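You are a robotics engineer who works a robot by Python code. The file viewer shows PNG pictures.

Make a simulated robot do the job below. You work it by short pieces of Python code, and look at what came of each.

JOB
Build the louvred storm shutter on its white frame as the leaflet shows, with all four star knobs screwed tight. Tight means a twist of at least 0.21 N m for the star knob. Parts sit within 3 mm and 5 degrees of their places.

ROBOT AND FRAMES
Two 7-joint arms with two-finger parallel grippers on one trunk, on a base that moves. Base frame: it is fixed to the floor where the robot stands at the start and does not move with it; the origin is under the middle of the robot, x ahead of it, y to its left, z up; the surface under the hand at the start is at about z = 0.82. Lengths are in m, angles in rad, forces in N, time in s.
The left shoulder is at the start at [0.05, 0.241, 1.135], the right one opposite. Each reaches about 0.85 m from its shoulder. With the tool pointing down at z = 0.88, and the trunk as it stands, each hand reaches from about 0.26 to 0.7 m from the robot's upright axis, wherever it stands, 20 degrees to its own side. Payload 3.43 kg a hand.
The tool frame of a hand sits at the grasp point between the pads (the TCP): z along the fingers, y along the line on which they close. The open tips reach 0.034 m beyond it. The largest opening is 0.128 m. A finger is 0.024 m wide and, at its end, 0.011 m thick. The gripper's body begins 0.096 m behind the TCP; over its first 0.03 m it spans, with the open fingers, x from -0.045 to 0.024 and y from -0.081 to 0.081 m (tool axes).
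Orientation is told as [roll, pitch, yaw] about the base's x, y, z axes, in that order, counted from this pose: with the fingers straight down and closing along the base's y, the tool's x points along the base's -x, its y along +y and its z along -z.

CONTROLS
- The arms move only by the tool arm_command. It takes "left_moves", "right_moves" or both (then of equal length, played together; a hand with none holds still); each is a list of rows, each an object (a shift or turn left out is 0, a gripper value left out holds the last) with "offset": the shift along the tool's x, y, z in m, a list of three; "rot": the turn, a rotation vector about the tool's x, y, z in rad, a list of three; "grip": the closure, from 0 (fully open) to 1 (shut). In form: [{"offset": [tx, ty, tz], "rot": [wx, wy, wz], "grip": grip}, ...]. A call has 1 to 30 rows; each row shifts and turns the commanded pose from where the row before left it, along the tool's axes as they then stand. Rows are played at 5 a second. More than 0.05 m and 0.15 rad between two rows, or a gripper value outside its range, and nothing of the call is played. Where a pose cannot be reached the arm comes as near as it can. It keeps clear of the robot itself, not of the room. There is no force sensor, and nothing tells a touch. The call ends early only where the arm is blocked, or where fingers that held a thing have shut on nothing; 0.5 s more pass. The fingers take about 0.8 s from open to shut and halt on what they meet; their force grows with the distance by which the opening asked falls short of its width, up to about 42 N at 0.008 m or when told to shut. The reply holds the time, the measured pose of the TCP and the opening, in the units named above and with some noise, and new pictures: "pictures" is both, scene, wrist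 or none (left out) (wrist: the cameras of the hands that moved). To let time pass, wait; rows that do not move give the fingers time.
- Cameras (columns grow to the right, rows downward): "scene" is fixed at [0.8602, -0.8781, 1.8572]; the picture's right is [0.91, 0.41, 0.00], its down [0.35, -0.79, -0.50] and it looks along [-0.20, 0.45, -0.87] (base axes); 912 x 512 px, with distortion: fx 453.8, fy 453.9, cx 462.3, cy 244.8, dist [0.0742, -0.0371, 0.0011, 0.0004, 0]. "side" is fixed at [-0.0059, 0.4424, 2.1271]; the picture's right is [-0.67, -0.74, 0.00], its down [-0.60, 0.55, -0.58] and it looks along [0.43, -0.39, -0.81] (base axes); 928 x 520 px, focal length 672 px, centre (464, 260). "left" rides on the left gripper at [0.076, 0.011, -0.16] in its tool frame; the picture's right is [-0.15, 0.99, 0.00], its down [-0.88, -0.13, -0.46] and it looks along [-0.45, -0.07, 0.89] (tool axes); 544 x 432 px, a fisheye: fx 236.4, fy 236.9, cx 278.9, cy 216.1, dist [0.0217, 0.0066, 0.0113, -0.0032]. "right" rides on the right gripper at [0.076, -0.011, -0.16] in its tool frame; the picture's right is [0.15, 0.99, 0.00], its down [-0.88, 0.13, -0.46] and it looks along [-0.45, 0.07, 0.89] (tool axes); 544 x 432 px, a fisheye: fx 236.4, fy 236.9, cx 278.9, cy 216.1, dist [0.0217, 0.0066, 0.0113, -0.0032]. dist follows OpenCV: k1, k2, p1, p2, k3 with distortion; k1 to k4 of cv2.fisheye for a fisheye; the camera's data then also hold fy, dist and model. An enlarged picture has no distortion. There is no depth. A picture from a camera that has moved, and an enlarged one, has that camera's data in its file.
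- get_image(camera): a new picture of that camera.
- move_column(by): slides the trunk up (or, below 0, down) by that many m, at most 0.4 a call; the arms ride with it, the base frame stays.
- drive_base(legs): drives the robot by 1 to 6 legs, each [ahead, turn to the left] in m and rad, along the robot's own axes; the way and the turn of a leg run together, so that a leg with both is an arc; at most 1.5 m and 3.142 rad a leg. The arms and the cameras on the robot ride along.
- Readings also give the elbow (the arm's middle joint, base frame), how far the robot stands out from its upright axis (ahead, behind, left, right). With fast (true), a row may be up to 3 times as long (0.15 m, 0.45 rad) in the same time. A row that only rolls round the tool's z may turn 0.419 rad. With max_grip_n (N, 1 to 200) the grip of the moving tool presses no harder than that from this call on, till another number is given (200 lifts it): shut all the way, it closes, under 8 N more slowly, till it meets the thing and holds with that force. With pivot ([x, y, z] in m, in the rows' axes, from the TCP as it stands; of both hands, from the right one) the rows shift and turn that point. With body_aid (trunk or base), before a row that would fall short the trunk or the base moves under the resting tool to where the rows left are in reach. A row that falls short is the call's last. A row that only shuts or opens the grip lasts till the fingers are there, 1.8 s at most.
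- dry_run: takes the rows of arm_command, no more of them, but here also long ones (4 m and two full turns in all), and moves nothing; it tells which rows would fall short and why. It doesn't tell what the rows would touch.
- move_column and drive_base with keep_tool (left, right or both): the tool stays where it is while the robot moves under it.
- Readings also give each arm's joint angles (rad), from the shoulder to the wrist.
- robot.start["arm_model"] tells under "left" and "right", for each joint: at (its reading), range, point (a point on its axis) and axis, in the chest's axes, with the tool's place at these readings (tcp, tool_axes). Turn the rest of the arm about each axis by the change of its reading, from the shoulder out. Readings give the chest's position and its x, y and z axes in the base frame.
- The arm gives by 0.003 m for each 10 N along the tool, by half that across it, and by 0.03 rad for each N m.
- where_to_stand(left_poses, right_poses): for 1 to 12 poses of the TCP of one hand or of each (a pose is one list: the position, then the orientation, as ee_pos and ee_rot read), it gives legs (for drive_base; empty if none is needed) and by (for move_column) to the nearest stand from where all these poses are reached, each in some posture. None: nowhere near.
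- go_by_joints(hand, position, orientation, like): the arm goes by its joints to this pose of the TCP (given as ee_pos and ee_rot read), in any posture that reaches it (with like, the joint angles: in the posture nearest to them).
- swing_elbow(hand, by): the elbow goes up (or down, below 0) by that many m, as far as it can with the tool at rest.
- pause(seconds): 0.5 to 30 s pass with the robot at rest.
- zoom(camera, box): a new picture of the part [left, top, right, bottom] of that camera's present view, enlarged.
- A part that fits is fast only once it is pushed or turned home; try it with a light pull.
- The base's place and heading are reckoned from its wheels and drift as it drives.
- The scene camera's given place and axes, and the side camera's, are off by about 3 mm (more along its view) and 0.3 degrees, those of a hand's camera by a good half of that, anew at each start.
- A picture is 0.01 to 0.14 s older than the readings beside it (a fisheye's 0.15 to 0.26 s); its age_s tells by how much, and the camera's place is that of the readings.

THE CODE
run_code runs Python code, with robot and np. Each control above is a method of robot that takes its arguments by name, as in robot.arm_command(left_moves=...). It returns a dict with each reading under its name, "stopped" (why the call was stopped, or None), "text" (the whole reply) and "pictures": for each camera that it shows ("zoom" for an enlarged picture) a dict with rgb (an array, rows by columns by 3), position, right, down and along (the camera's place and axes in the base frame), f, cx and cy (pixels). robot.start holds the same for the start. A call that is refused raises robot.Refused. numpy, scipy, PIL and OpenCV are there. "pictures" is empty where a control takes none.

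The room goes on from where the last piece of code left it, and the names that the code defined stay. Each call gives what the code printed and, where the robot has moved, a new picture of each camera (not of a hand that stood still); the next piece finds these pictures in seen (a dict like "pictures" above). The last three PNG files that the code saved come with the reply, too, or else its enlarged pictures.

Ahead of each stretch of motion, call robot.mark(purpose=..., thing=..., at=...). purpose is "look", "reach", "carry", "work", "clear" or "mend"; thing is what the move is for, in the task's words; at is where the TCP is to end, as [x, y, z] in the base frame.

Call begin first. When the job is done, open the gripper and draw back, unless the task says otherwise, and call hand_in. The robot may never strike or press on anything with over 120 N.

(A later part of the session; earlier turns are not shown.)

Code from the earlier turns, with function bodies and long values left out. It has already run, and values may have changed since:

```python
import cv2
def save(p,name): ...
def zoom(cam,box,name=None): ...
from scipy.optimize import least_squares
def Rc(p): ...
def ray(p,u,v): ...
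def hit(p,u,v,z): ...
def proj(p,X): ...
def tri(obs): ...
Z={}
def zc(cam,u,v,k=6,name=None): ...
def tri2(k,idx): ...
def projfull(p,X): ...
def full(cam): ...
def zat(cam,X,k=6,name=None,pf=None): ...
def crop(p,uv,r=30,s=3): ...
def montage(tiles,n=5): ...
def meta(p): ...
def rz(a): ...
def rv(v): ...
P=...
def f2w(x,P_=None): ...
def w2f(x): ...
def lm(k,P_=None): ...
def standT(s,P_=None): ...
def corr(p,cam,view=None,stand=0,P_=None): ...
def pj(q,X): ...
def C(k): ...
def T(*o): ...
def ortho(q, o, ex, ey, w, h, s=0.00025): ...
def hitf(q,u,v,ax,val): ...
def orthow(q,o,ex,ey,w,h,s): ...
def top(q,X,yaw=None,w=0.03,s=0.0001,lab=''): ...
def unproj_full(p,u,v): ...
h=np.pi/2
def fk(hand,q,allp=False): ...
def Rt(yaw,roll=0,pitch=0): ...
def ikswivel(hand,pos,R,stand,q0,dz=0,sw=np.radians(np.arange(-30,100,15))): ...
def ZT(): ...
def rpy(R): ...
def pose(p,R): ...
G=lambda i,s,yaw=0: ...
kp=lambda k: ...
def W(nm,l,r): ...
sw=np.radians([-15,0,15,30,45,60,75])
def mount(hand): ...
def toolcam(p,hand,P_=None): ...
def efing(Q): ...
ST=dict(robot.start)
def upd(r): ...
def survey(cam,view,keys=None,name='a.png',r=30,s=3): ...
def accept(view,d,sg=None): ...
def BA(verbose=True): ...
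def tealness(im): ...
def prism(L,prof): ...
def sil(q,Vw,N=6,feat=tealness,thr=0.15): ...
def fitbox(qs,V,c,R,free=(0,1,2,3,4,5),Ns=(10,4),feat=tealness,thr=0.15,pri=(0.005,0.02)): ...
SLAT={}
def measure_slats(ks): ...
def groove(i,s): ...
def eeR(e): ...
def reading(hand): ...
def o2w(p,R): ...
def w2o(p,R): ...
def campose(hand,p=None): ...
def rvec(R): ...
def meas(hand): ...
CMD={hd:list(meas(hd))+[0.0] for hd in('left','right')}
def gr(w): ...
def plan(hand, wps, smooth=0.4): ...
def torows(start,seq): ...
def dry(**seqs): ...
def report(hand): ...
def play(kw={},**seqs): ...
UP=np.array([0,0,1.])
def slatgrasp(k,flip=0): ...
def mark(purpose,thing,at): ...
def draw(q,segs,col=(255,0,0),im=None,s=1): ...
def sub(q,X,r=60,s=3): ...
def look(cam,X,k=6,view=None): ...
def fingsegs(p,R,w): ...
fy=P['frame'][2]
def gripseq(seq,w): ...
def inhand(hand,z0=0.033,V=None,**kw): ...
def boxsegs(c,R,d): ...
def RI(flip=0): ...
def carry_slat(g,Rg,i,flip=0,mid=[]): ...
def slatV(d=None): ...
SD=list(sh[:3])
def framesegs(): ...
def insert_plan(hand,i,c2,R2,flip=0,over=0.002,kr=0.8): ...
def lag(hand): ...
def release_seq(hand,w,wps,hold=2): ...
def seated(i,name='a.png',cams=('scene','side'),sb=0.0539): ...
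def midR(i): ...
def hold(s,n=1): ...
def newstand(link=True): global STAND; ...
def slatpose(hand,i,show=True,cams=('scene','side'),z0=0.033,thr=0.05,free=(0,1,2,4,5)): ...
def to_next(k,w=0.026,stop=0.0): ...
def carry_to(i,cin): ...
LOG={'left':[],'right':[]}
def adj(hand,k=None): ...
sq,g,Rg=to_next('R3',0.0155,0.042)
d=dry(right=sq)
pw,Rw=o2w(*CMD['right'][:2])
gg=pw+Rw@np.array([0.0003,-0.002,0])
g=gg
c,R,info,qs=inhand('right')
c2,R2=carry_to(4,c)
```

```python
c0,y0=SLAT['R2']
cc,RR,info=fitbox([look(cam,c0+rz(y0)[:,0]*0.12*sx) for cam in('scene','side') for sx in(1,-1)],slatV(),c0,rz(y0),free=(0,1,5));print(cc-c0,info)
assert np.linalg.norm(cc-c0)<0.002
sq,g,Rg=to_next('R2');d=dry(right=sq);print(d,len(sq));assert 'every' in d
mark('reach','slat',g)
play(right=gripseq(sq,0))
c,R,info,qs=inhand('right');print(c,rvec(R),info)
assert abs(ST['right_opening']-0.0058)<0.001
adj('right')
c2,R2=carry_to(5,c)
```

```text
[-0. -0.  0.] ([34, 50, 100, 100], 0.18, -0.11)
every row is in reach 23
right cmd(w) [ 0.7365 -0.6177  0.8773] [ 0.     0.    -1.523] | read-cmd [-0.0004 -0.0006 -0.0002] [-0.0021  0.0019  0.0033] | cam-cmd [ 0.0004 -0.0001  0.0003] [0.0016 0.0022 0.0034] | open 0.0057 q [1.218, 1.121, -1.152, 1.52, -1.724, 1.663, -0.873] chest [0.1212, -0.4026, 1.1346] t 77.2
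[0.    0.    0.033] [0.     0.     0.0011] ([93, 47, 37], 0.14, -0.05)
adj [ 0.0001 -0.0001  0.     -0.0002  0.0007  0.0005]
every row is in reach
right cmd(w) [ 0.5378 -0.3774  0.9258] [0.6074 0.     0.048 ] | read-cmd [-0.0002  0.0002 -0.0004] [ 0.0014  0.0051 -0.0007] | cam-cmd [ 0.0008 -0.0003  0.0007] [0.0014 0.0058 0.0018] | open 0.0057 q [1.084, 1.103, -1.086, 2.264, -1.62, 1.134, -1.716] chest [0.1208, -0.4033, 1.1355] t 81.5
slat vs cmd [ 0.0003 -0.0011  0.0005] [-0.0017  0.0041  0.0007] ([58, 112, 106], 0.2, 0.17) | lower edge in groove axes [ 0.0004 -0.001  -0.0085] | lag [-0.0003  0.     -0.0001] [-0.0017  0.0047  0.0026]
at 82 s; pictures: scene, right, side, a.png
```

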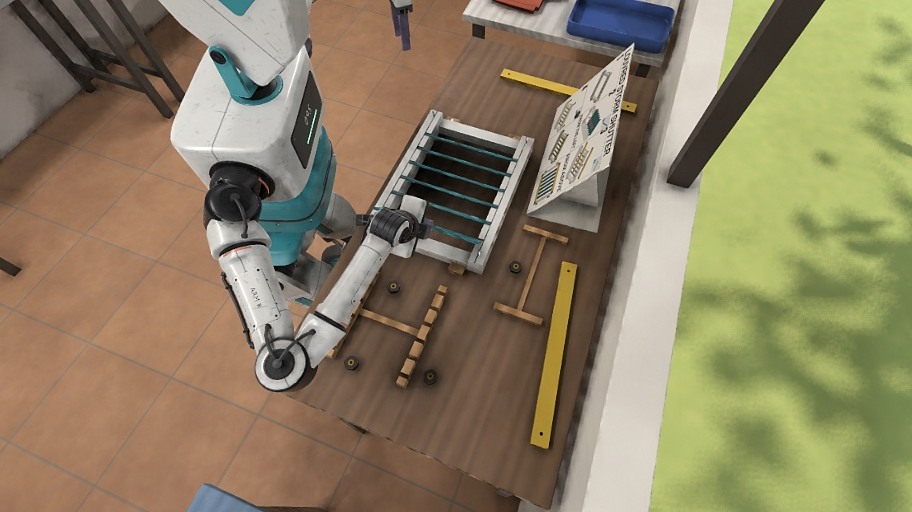

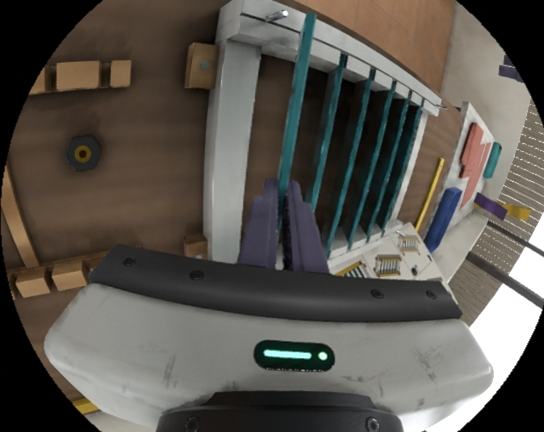

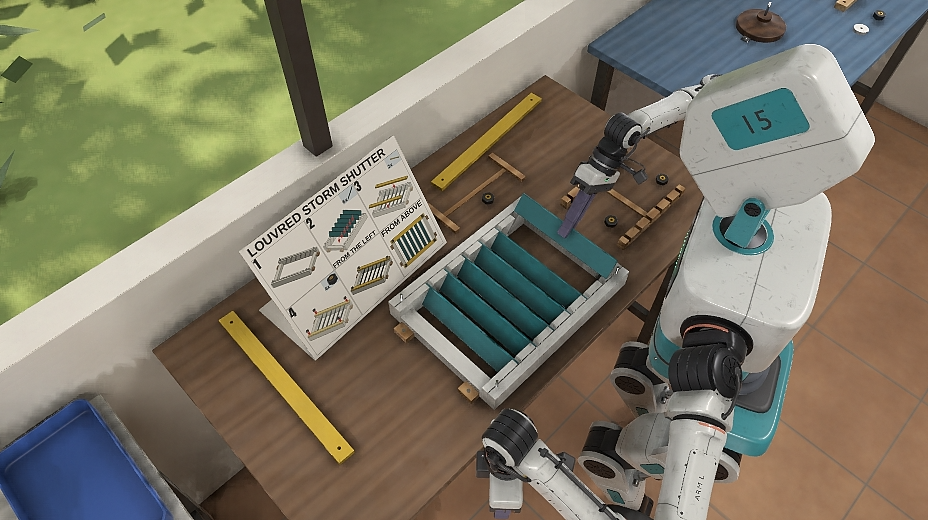

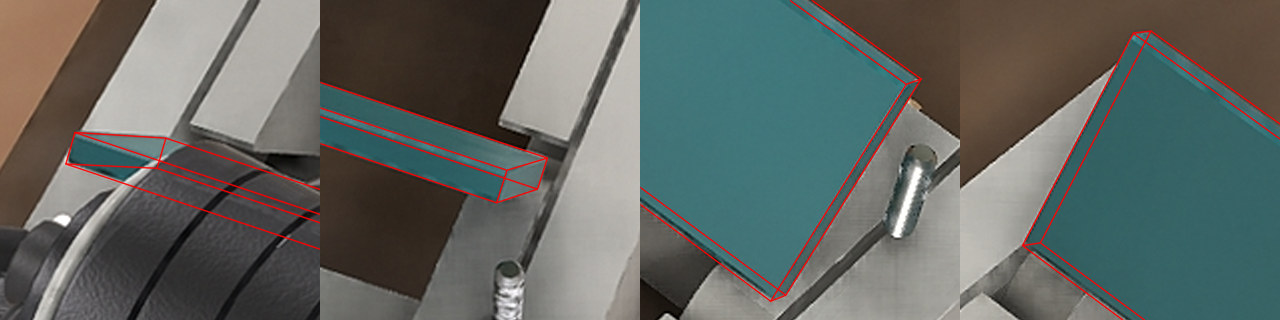

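```python
survey('right','right6',['clNR','clFR','studNR','k2','studNL','bLa'],name='b.png',r=45,s=2)
adj('right')
mark('work','slat',groove(5,-0.003))
play(right=plan('right',insert_plan('right',5,c2,R2,over=0.002,kr=0.7),0.25));print(lag('right'))
seated(5)
```

```text
adj [ 0.0001 -0.      0.0002  0.0001  0.0014  0.0001]
right cmd(w) [ 0.5363 -0.3399  0.8738] [ 0.6074 -0.0016  0.0468] | read-cmd [ 0.0008 -0.0005  0.001 ] [0.0026 0.0007 0.0005] | cam-cmd [-0.0002  0.0005  0.0007] [0.0022 0.0035 0.0017] | open 0.0057 q [1.007, 0.958, -1.175, 2.192, -1.822, 1.08, -1.656] chest [0.1206, -0.4037, 1.1356] t 83.4
(array([-0.0003,  0.0005, -0.0007]), array([-0.0025,  0.0023,  0.0003]))
at 83 s; pictures: scene, right, side, b.png, a.png
```

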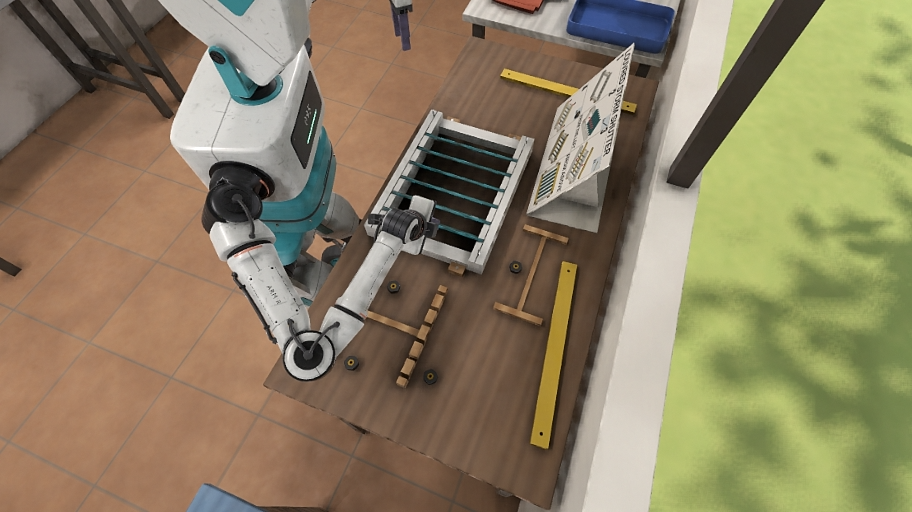

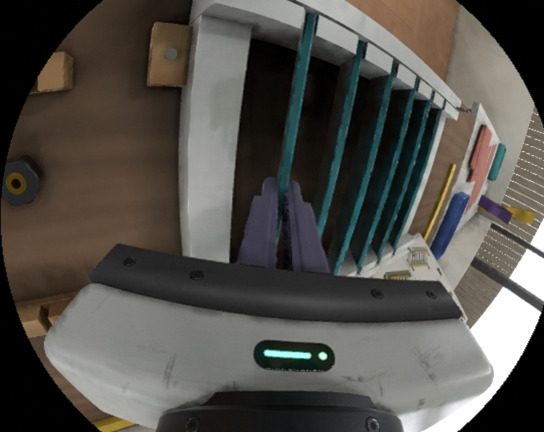

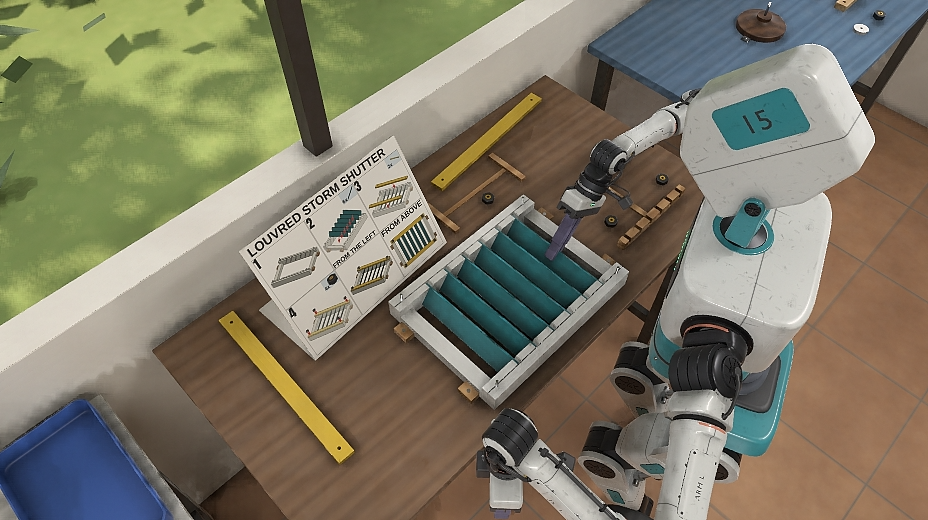

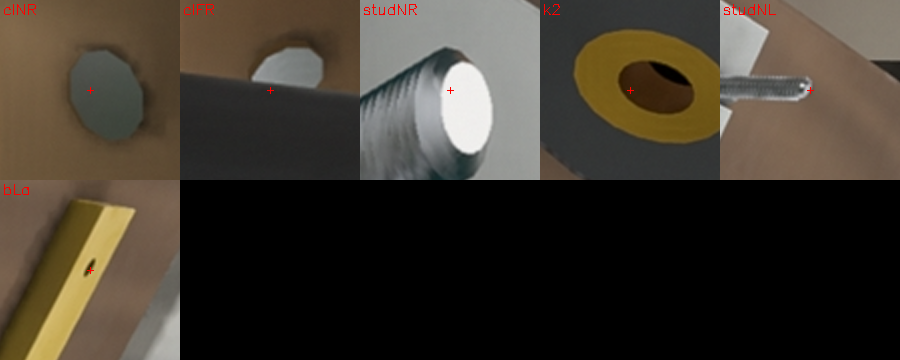

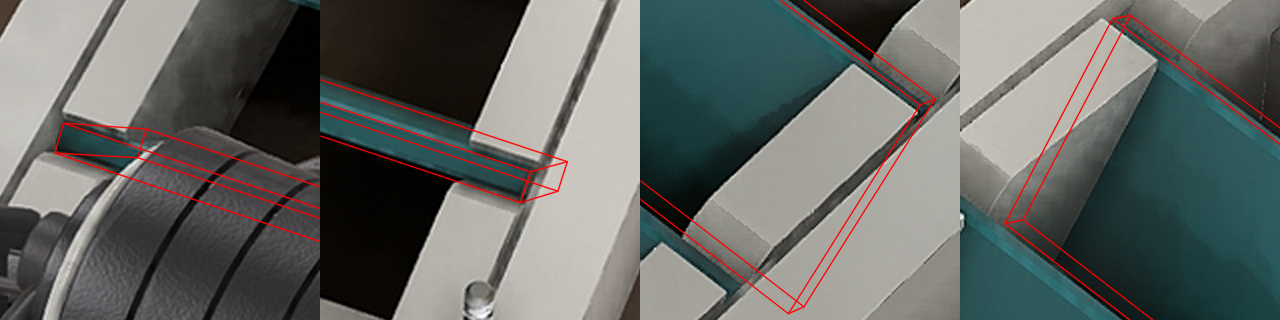

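```python
accept('right6',{'clNR':(106.5,95.5),'studNR':(467,107.5),'k2':(656,87),'bLa':(89.5,268)},0.9)
def barpose(a,b):
    A,B=lm(a),lm(b);return (A+B)/2,np.arctan2(*(B-A)[1::-1])
cb,yb=barpose('bRa','bRb');print(cb,yb,np.linalg.norm(lm('bRa')-lm('bRb')),np.linalg.norm(lm('bLa')-lm('bLb')),2*P['stud'][1])
for hd in (80,92):
    st=(0.130,-0.407,np.radians(hd))
    for nm,pos,R_ in [('mid',[0.78,-0.47,0.96],Rt(-1.0)),('bar',cb+UP*0.024,Rt(yb)),('far',f2w([0.1438,0,0.91]),Rt(fy-h))]:
        print(hd,nm,ikswivel('right',pos,R_,st,[1.2,1.8,-1.1,1.3,-1.7,1.7,-1.0],sw=sw))
pw,Rw=o2w(*CMD['right'][:2]);Rm=Rt(-1.0);d=rvec(Rw.T@Rm);mid=np.array([0.78,-0.47,0.96])
sq=release_seq('right',0.022,[(pw-Rw[:,2]*0.05,Rw,None,0.14),(pw-Rw[:,2]*0.12,Rw@rv(d*0.15),None,0.22),(mid,Rm,0.06,0.23)],2)
dd=dry(right=sq);print(dd);assert 'every' in dd
mark('clear','slat',mid)
play(right=sq)
Z['cz']=zoom('side',[385,185,635,410],'a.png')
```

```text
[ 0.9295 -0.4957  0.8306] -1.4172526154835172 0.39291929922738106 0.393028460907906 0.3930568551555439
80 mid [(-15, 0.14, 6), (0, 0.11, 2), (15, 0.08, 2), (30, 0.04, 2), (45, 0.01, 2), (60, -0.01, 2), (75, -0.02, 2)]
80 bar [(-15, 0.39, 6), (0, 0.51, 6), (15, 0.56, 2), (30, 0.58, 2), (45, 0.59, 2), (60, 0.61, 2), (75, 0.62, 2)]
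80 far [(-15, 0.14, 3), (0, 0.42, 6), (15, 0.55, 4), (30, 0.55, 4), (45, 0.36, 2), (60, 0.17, 2), (75, -0.02, 2)]
92 mid [(-15, -0.13, 2), (0, -0.17, 2), (15, -0.19, 2), (30, -0.19, 2), (45, -0.17, 2), (60, -0.13, 2), (75, -0.08, 2)]
92 bar [(-15, 0.32, 2), (0, 0.32, 2), (15, 0.34, 2), (30, 0.37, 2), (45, 0.41, 2), (60, 0.4, 3), (75, 0.3, 3)]
92 far [(-15, 0.19, 6), (0, 0.42, 6), (15, 0.44, 2), (30, 0.36, 2), (45, 0.25, 2), (60, 0.13, 2), (75, 0.01, 2)]
every row is in reach
right cmd(w) [ 0.78 -0.47  0.96] [-0.  0. -1.] | read-cmd [-0.0019  0.001  -0.0012] [0.0044 0.0005 0.0033] | cam-cmd [-0.0013 -0.0003 -0.0002] [0.0051 0.0004 0.0025] | open 0.0589 q [1.513, 0.661, -1.244, 1.15, -1.731, 1.813, -1.293] chest [0.1211, -0.4026, 1.1339] t 87.3
at 87 s; pictures: scene, right, side, a.png
```

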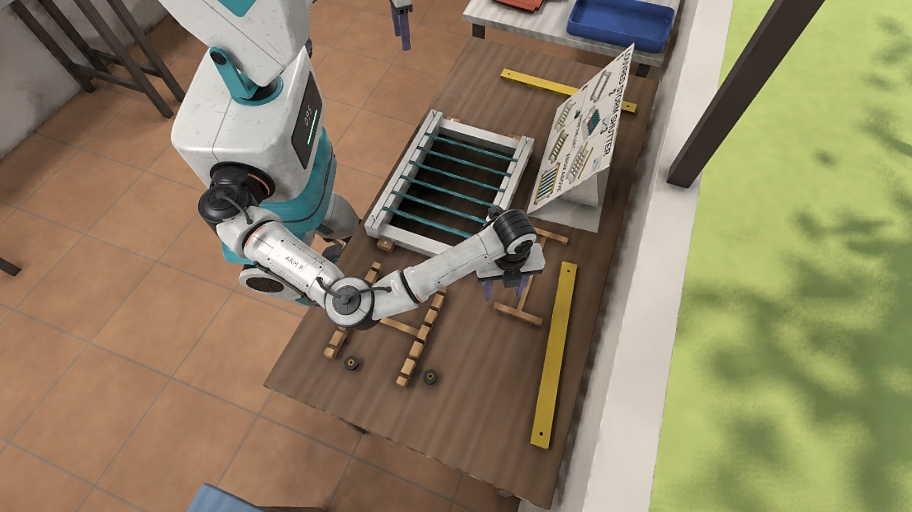

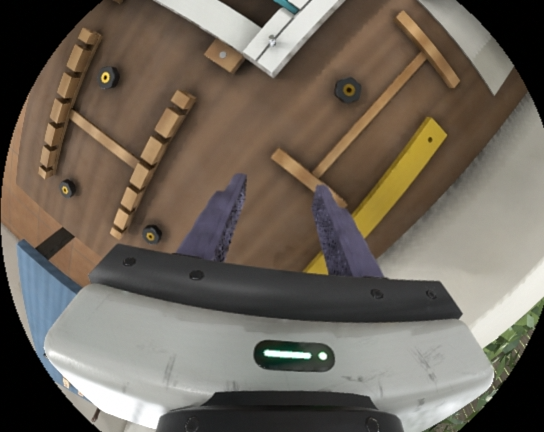

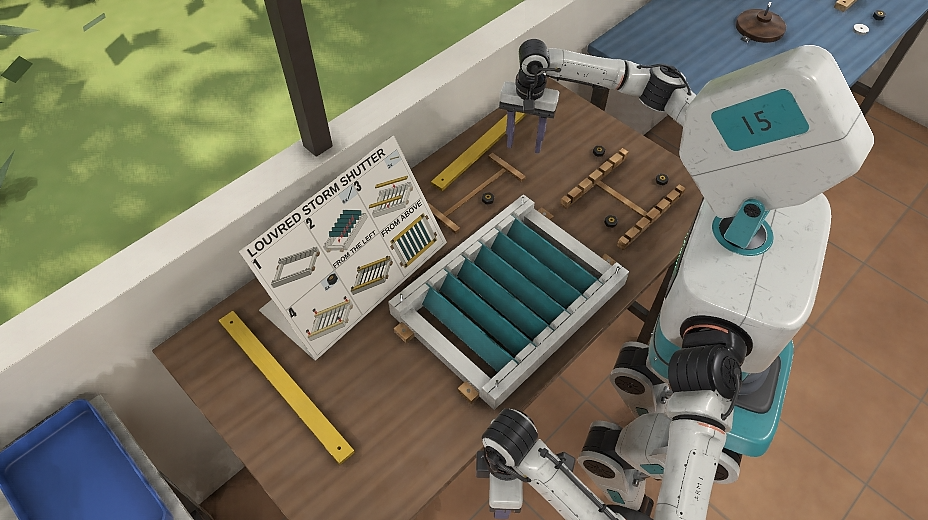

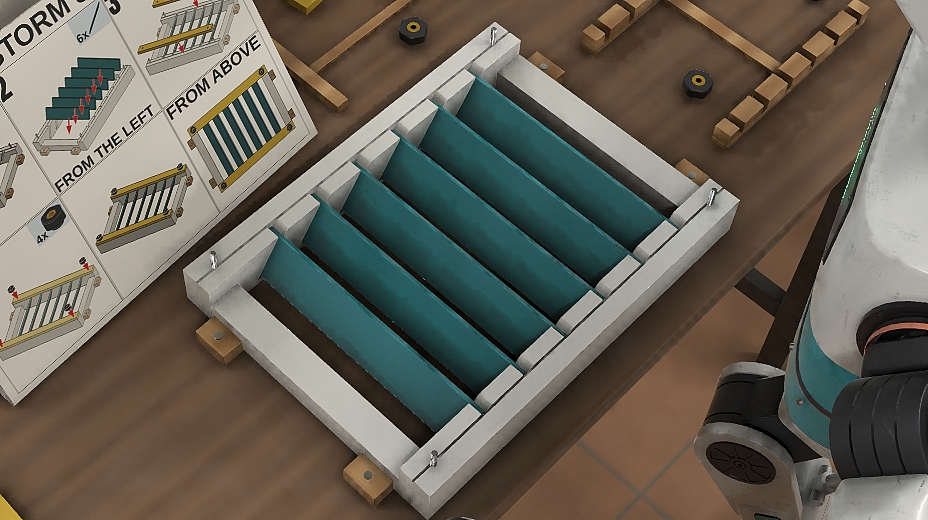

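```python
FK=['clNL','clFL','clNR','clFR','studNL','studFL','studNR','studFR','bRa','bRb']
save(np.vstack([survey('side','side2',FK,None,20,4),survey('scene','scene2',FK,None,20,4)]),'a.png')
mark('reach','yellow bar',cb+UP*0.024)
r=upd(robot.drive_base(legs=[[0,0.80]],keep_tool='right'));print(r['text'])
```

```text
time: 94.5
left_ee_pos: [-0.2477, 0.0448, 0.9903]
left_ee_rot: [-0.003, 0.001, 1.606]
left_opening: 0.0586
left_joint angles: [2.244, 1.799, -1.82, 1.993, 1.611, -2.004, 0.632]
left_elbow: [-0.3826, -0.1884, 1.099]
right_ee_pos: [0.77, -0.4586, 0.9574]
right_ee_rot: [0.004, 0.001, -0.988]
right_opening: 0.0589
right_joint angles: [1.363, 2.133, -1.297, 1.801, -1.442, 1.635, -1.271]
right_elbow: [0.5637, -0.68, 1.1714]
trunk travel left (down, up): [-0.307, 0.094]
robot x, y, heading: [0.1198, -0.4028, 1.198]
stands out: [0.331, 0.28, 0.602, 0.682]
chest position: [0.1211, -0.403, 1.1358]
chest axes: [[0.3667, 0.9303, -0.0001], [-0.9303, 0.3667, 0.0], [0.0001, 0.0, 1.0]]
at 95 s; pictures: scene, right, left, side, a.png
```

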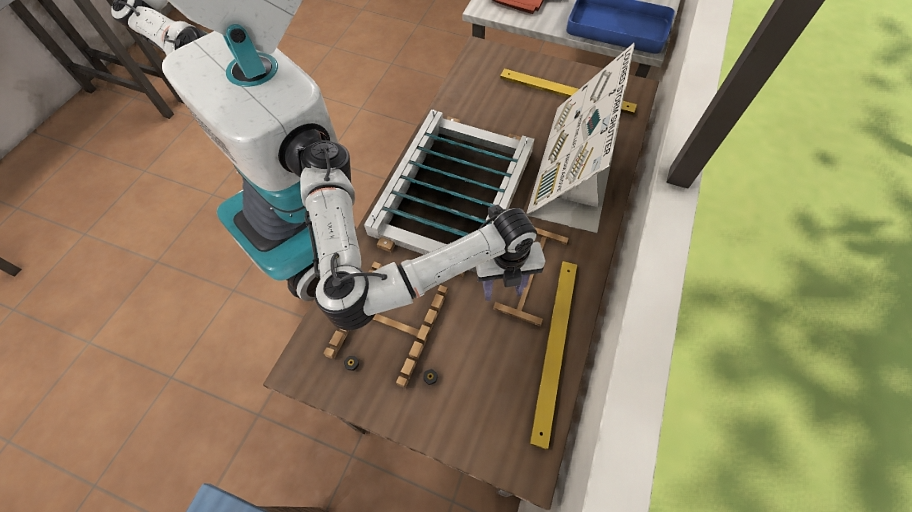

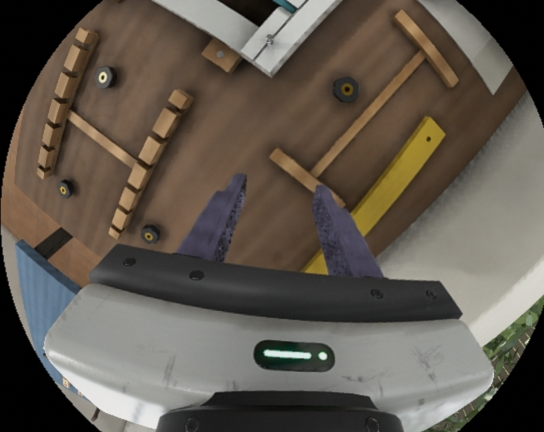

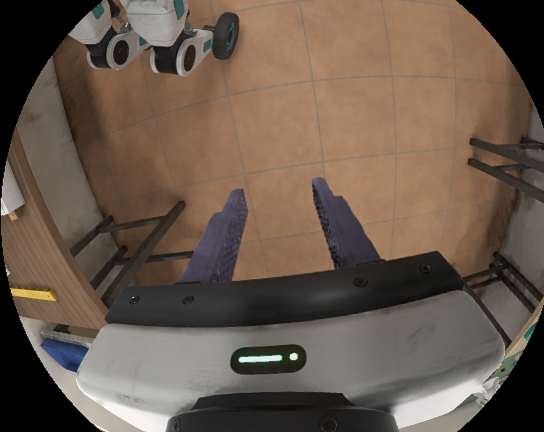

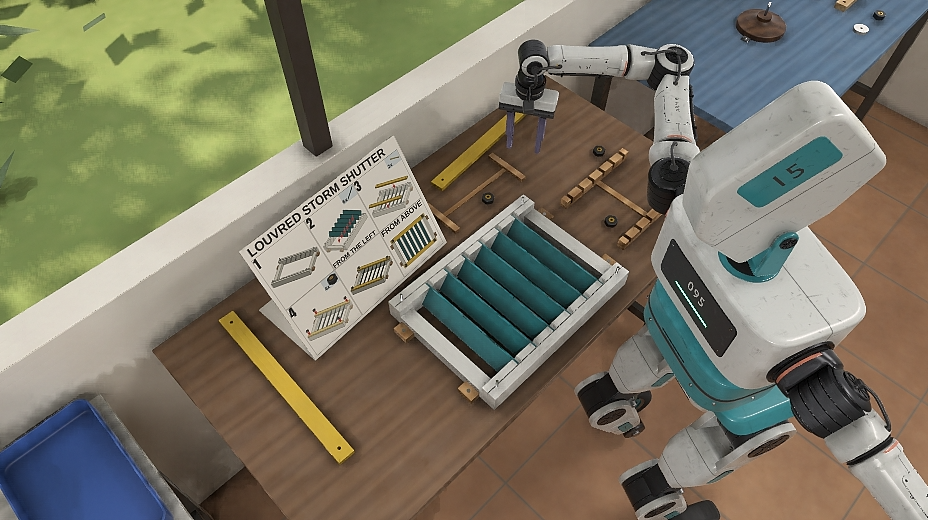

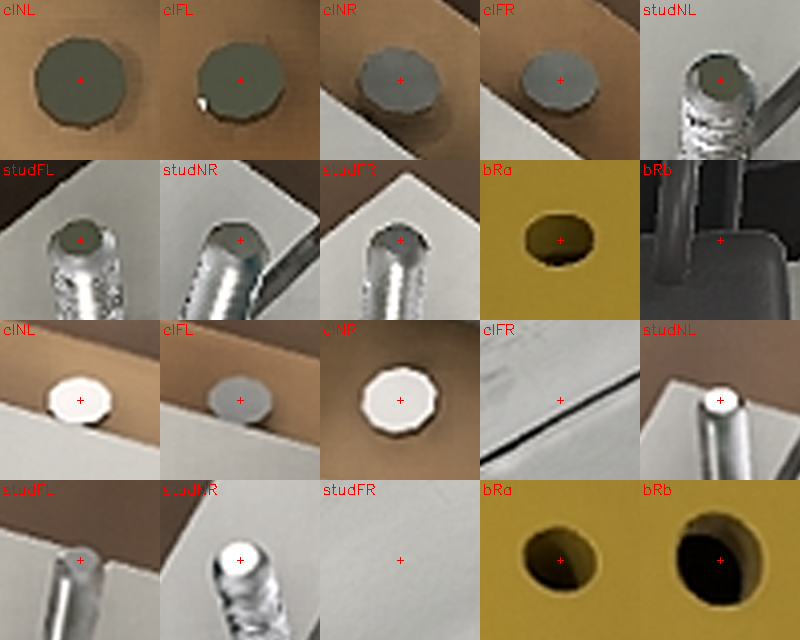

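```python
def afterdrive():
    newstand(False)
    for hd in CMD: CMD[hd]=list(meas(hd))+[CMD[hd][2]];LOG[hd]=[]
afterdrive()
survey('right','right7',name='a.png',r=45,s=2)
cb,yb=barpose('bRa','bRb');e=rz(yb)[:,0];n=rz(yb)[:,1]
q=look('side',lm('bRa'));q2=look('scene',lm('bRb'))
save(np.hstack([top(q,lm('bRa'),yb,0.06,0.00015),top(q2,lm('bRb'),yb,0.06,0.00015),orthow(q,lm('bRa')-e*0.024-n*0.03+UP*0.02,n,-UP,0.06,0.06,0.00015)]),'b.png')
```

```text
at 95 s; pictures: a.png, b.png
```

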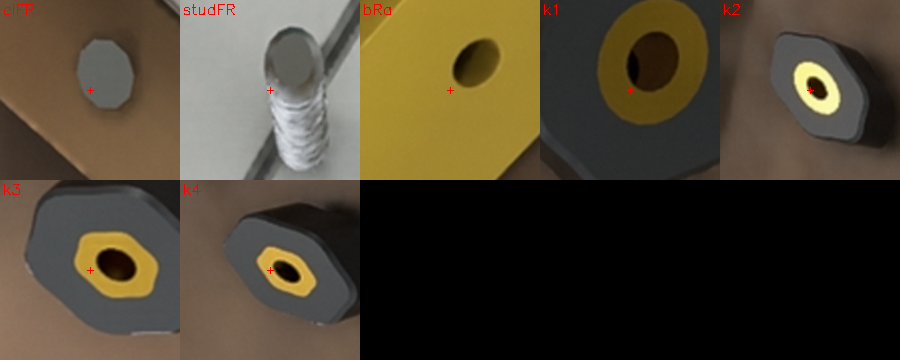

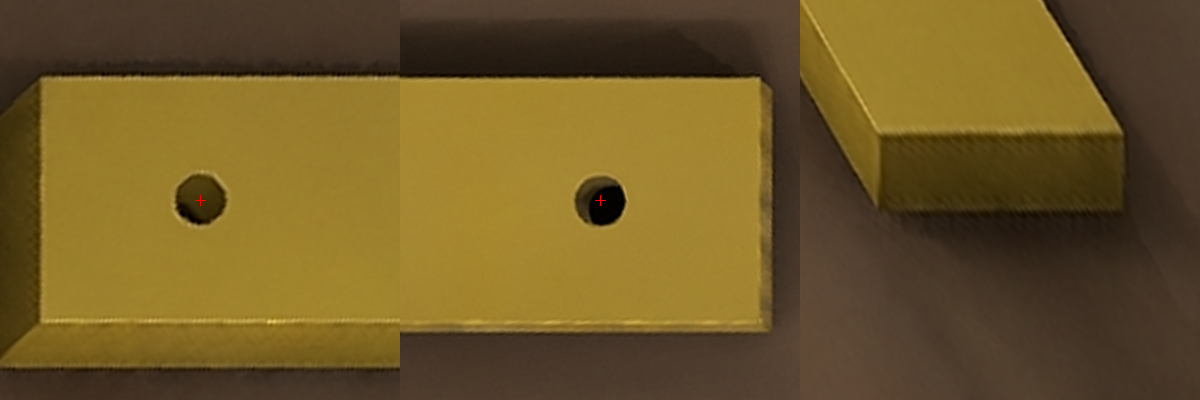

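```python
accept('right7',{'clFR':(105.5,73.5),'studFR':(293,58),'bRa':(476.5,63),'k1':(653,61.5),'k2':(817,87.5),'k3':(116.5,265),'k4':(286.5,271)},0.6)
accept('side2',{'clFR':(560,79.5),'clNR':(400,79.5),'studNL':(719,77),'studFL':(78.5,237.5),'studNR':(236,238),'studFR':(398,238.5)})
accept('scene2',{'studNL':(720,400),'studNR':(238.5,558.5),'studFL':(79,559)})
BA(False);print(P['stand3'],P['v_right7'],P['stud'],P['zb'],P['frame']);fy=P['frame'][2]
cb,yb=barpose('bRa','bRb');g=cb+UP*0.0235;Rg=Rt(yb)
BD=[0.441,0.0365,0.012]
def railT(sx,gap): return f2w([sx*P['stud'][0],0,P['stud'][2]+gap+0.0355])
Rb=Rt(fy-h)
wp1=[(g+UP*0.045,Rg,0.06,0.2),(g,Rg,None,0.08)]
wp2=[(g+UP*0.02,Rg,None,0.07),(g+UP*0.085+[-0.02,0,0],Rg,None,0.15),(np.array([0.70,-0.44,0.958]),Rb,None,0.2),(railT(1,0.025),Rb,None,0.2),(railT(1,0.005),Rb,None,0.06)]
d=dry(right=plan('right',wp1+wp2));print(d);assert 'every' in d
mark('reach','yellow bar',g)
play(right=gripseq(plan('right',wp1),0))
def holes(c,R,name='a.png',r=40,s=3,cams=('scene','side')):
    tl=[];out={}
    for cam in cams:
        for sx in(1,-1):
            X=c+R[:,0]*P['stud'][1]*sx;q=look(cam,X);uv=pj(q,X)
            im=crop(q,uv,r,1).astype(np.float32);Y=im[...,0]+im[...,1];yel=((im[...,0]-im[...,2])/(im[...,0]+im[...,2]+5)>0.45)&(im[...,1]>0.7*im[...,0])&(Y>150)
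            t=crop(q,uv,r,s);cv2.drawMarker(t,(r*s,r*s),(255,0,0),0,8)
            if yel.mean()>0.2:
                m=(Y<0.85*np.median(Y[yel]))|~yel;nl,lab,stt,cen=cv2.connectedComponentsWithStats(cv2.morphologyEx(m.astype(np.uint8),cv2.MORPH_CLOSE,np.ones((3,3))))
                for j in range(1,nl):
                    x,y,w,hh,a=stt[j]
                    if 60<a<700 and x>0 and y>0 and x+w<2*r and y+hh<2*r and a>0.6*w*hh:
                        out[cam,sx]=(q,cen[j]-r+uv);cv2.drawMarker(t,tuple((cen[j]*s).round().astype(int).tolist()),(0,255,255),1,8)
            tl.append(t)
    if name: save(montage(tl,4),name)
    return out
def barfit(c,R,name='a.png',**kw):
    o=holes(c,R,name,**kw)
    def ends(x): return {sx:c+x[:3]+(R@rv([0,x[3],x[4]]))[:,0]*P['stud'][1]*sx for sx in(1,-1)}
    def res(x):
        E=ends(x);return np.concatenate([(pj(q,E[sx])-uv)/0.4 for (cam,sx),(q,uv) in o.items()]+[x[:3]/0.003,x[3:]/0.01])
    s=least_squares(res,np.zeros(5),x_scale=1e-3);E=ends(s.x)
    print('views',list(o),'res',s.fun[:-5].round(1),'shift',s.x,'ends in frame',w2f(E[1]),w2f(E[-1]))
    return E
E=barfit(cb,Rg)
pw,Rw=o2w(*meas('right'));tl=[]
for cam in('scene','side'):
    q=sub(look(cam,pw),pw+Rw[:,2]*0.02,90,2.5);tl.append(draw(q,fingsegs(pw,Rw,0.0365)))
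save(np.hstack(tl),'b.png')
```

```text
rms 0.4353883694859811 bad []
[ 0.0086 -0.0032 -0.0073] [ 0.      0.     -0.0001 -0.     -0.0002 -0.0001] [0.1439 0.1966 0.8953] [0.8309] [ 0.5283 -0.1824  0.0477]
every row is in reach
right cmd(w) [ 0.9294 -0.4959  0.8544] [ 0.      0.     -1.4175] | read-cmd [-0.0008 -0.0016  0.0013] [-0.0015 -0.0033  0.0032] | cam-cmd [ 0.0003 -0.0018  0.0026] [ 0.0002 -0.0015  0.0034] | open 0.0362 q [1.213, 1.733, -1.504, 0.955, -1.358, 1.37, -1.339] chest [0.121, -0.4031, 1.1358] t 98.4
views [('scene', -1), ('side', 1), ('side', -1)] res [-0.2  0.  -0.   0.  -0.3 -0.1] shift [ 0.001  -0.0007  0.0004  0.0009 -0.001 ] ends in frame [ 0.3658 -0.1376  0.8315] [ 0.4076 -0.5285  0.8312]
at 98 s; pictures: scene, right, side, a.png, b.png
```

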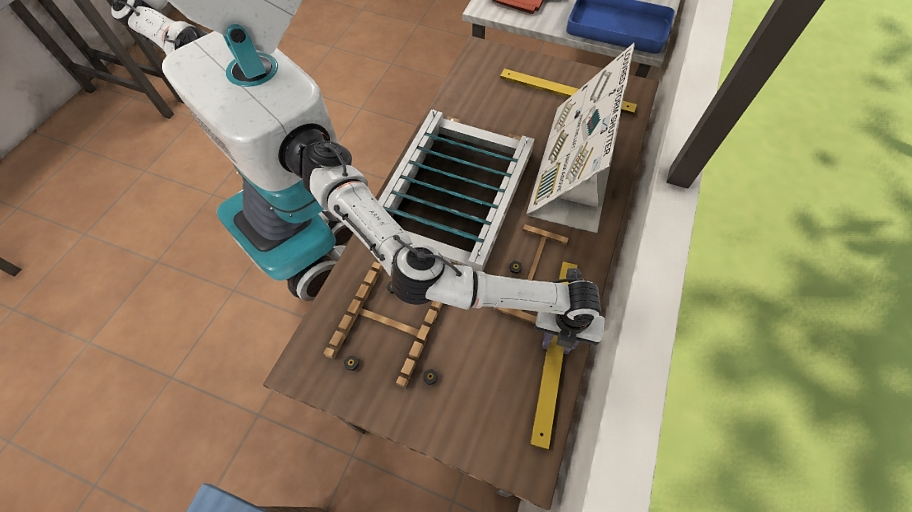

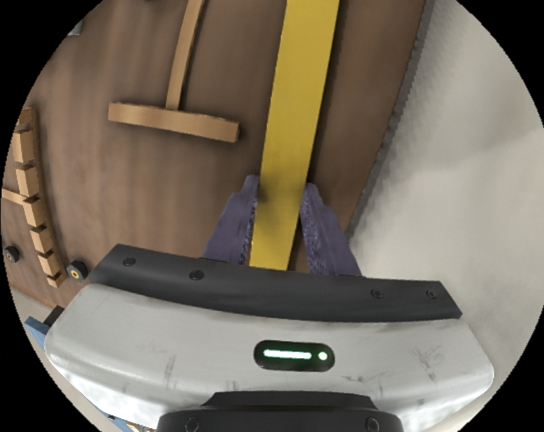

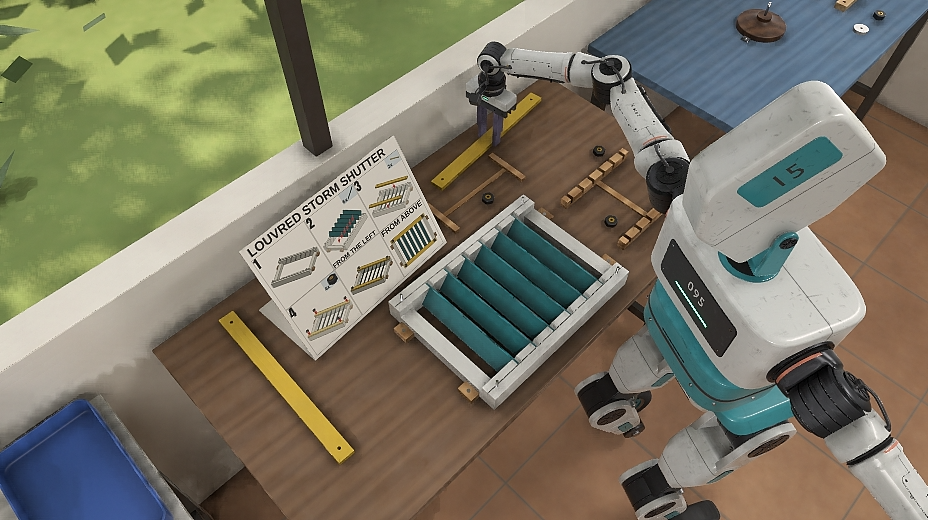

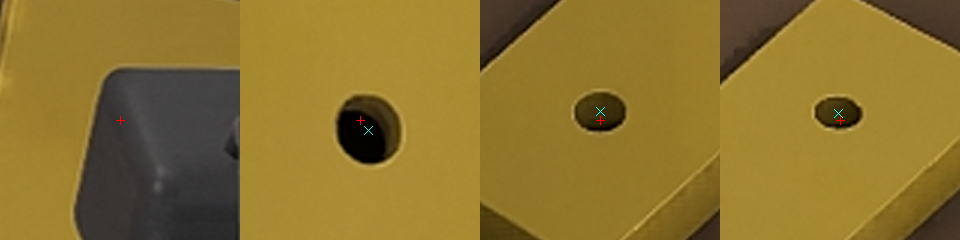

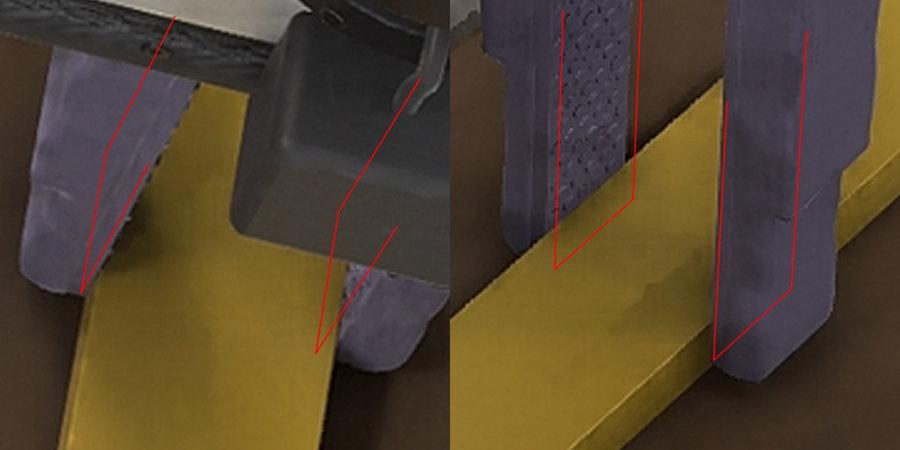

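```python
adj('right')
pw,Rw=o2w(*CMD['right'][:2])
wp2[0]=(pw+UP*0.02,Rw,None,0.07);wp2[-1]=(railT(1,0.0065),Rb,None,0.06)
mark('carry','yellow bar',railT(1,-0.024))
play(right=hold(plan('right',wp2)))
adj('right')
pw,Rw=o2w(*meas('right'))
E=barfit(pw+Rw[:,2]*0.0255,Rw);print(P['stud'])
```

```text
adj [-0.0002 -0.0015  0.0017 -0.0004 -0.0015  0.0021]
right cmd(w) [ 0.672  -0.1755  0.9373] [ 0.      0.     -1.5231] | read-cmd [ 0.0015  0.0001 -0.0006] [-0.001  -0.0001 -0.0002] | cam-cmd [ 0.0016 -0.0003 -0.0013] [-0.0008 -0.0001 -0.0008] | open 0.0362 q [1.33, 1.316, -1.169, 1.808, -1.59, 1.749, 0.051] chest [0.1211, -0.403, 1.1358] t 102.7
adj [ 0.0009 -0.     -0.0006 -0.001  -0.0005 -0.0008]
views [('side', 1), ('side', -1)] res [ 0. -0. -0.  0.] shift [-0.0002  0.0002  0.0002 -0.0005  0.0043] ends in frame [0.1461 0.1965 0.9108] [ 0.1443 -0.1966  0.9113]
[0.1439 0.1966 0.8953]
at 103 s; pictures: scene, right, side, a.png
```

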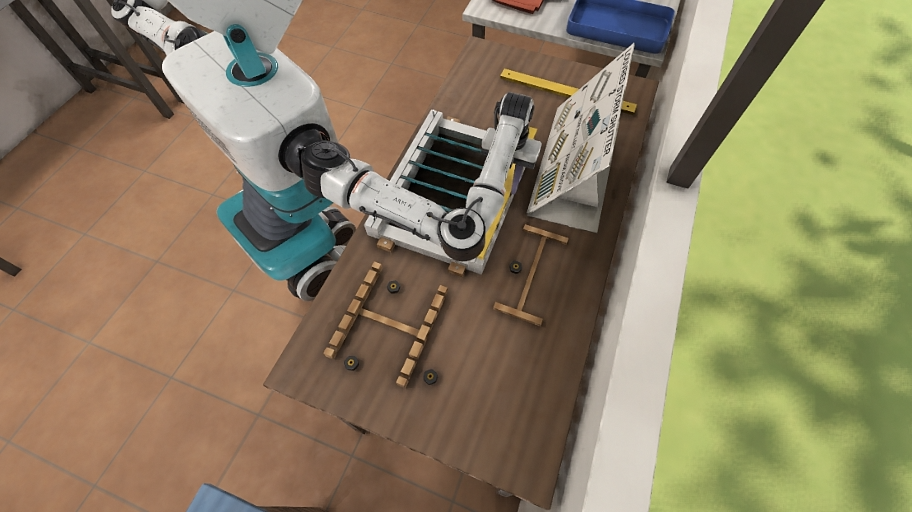

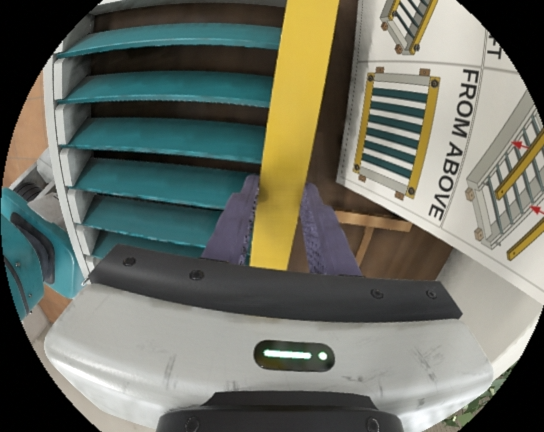

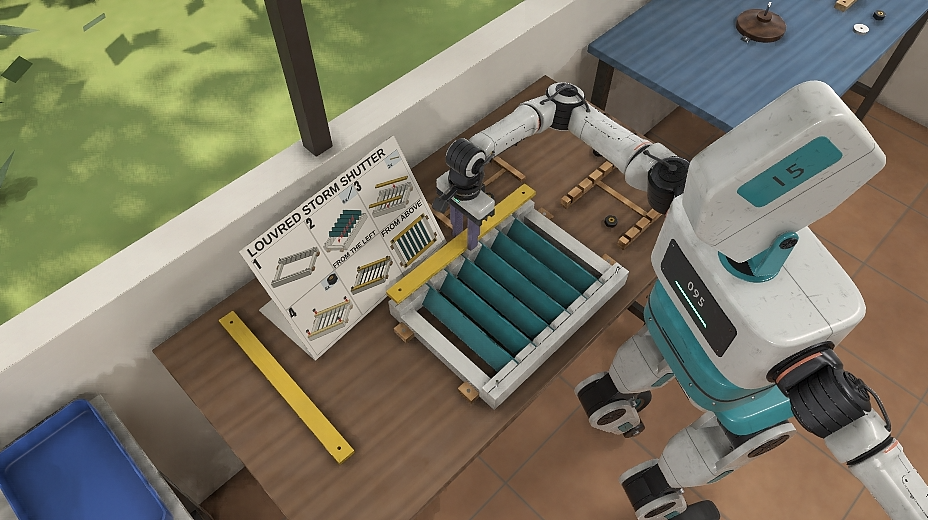

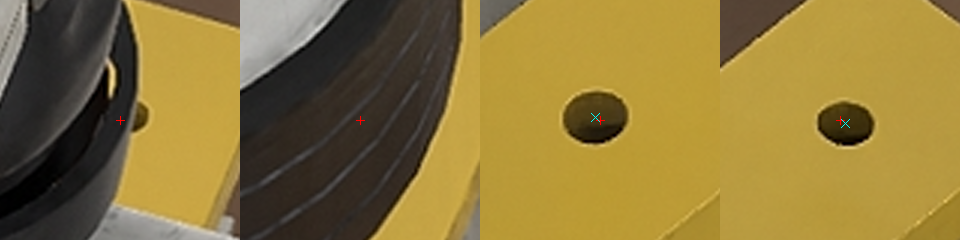

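```python
def yellowness(im):
    im=im.astype(np.float32);return (im[...,1]-im[...,2])/(im[...,1]+im[...,2]+10)
BV=prism(BD[0],[(BD[1]/2,0),(BD[1]/2,BD[2]),(-BD[1]/2,BD[2]),(-BD[1]/2,0)])
def barfit2(c,R,name='a.png',useholes=True):
    o=holes(c,R,None) if useholes else {};L=P['stud'][1]
    Xs=[c+R[:,0]*0.19*sx for cam in('scene','side') for sx in(1,-1)];qs=[look(cam,c+R[:,0]*0.19*sx) for cam in('scene','side') for sx in(1,-1)]
    x=np.zeros(5);ap=lambda x:(c+x[:3],R@rv([0,x[3],x[4]]))
    for N in(10,5,4):
        c1,R1=ap(x);Es=[sil(q,BV@R1.T+c1,N,yellowness,0.3) for q in qs]
        def res(x):
            c1,R1=ap(x);r=[(pj(q,c1+R1[:,0]*L*sx)-uv)*2 for (cam,sx),(q,uv) in o.items()]
            for q,e in zip(qs,Es):
                if not e: continue
                uv=pj(q,BV@R1.T+c1);I=[a[0] for a in e];J=[a[1] for a in e];X=np.array([a[2] for a in e])
                dd=uv[J]-uv[I];dd/=np.linalg.norm(dd,axis=1)[:,None];w=X-uv[I];r.append(w[:,0]*dd[:,1]-w[:,1]*dd[:,0])
            return np.concatenate(r+[x[:3]/0.003,x[3:]/0.01])
        s=least_squares(res,x,loss='soft_l1',f_scale=0.7,x_scale=1e-3);x=s.x
    c1,R1=ap(x);E={sx:c1+R1[:,0]*L*sx for sx in(1,-1)}
    print('holes',list(o),s.fun[:2*len(o)].round(1),[len(e) for e in Es],np.median(np.abs(s.fun)).round(2),'shift',x,'ends in frame',w2f(E[1]),w2f(E[-1]))
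    if name: save(montage([draw(sub(q,X,100,2.2),boxsegs(c1+R1[:,2]*0.006,R1,BD)) for q,X in zip(qs,Xs)],2),name)
    return c1,R1
cB,RB=barfit2(pw+Rw[:,2]*0.0255,Rw)
```

```text
holes [('side', 1), ('side', -1)] [-0.  -0.1  0.5 -0.3] [24, 42, 90, 54] 0.27 shift [-0.0007  0.0005  0.0011  0.0004  0.004 ] ends in frame [0.1456 0.1969 0.9118] [ 0.1439 -0.1962  0.912 ]
at 103 s; pictures: a.png
```

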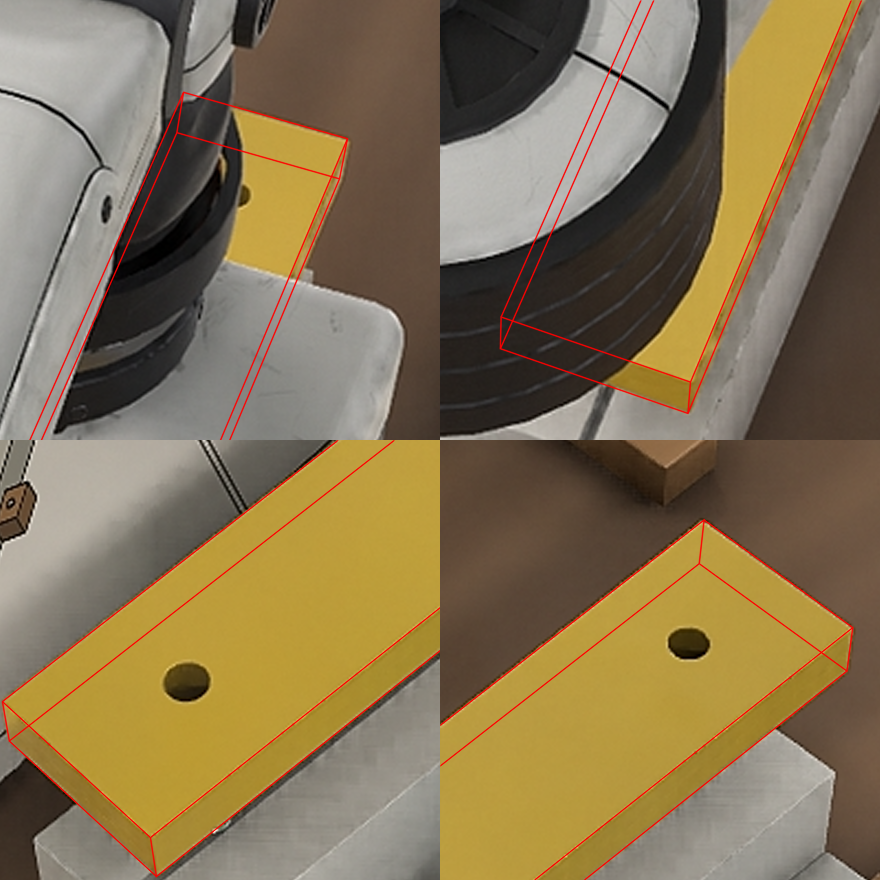

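```python
def bar_target(cB,RB,sx,gap,Rdes):
    pw,Rw=o2w(*CMD['right'][:2]);e=rvec(Rdes.T@RB);e[0]=0
    Rn=Rw@rv(-e);cl=Rw.T@(cB-pw)
    return f2w([sx*P['stud'][0],0,P['stud'][2]+gap+0.012])-Rn@cl,Rn,cl
pt,Rn,cl=bar_target(cB,RB,1,0.0012,Rb)
play(right=plan('right',[(pt,Rn,None,0.012)],0))
cB,RB=barfit2(pt+Rn@cl,Rb)
```

```text
right cmd(w) [ 0.672  -0.1759  0.9333] [ 0.0004 -0.0005 -1.5194] | read-cmd [ 0.0007 -0.0001 -0.0008] [-0.0005  0.0004 -0.0039] | cam-cmd [ 0.0006  0.0001 -0.0004] [-0.0001  0.001  -0.005 ] | open 0.0362 q [1.321, 1.318, -1.173, 1.812, -1.593, 1.74, 0.052] chest [0.1211, -0.403, 1.1358] t 103.4
holes [('side', 1), ('side', -1)] [ 0.4 -0.4  0.5 -0.8] [21, 42, 90, 54] 0.2 shift [ 0.0002 -0.     -0.0004 -0.002   0.0047] ends in frame [0.145  0.1965 0.9077] [ 0.1431 -0.1966  0.9085]
at 103 s; pictures: scene, right, side, a.png
```

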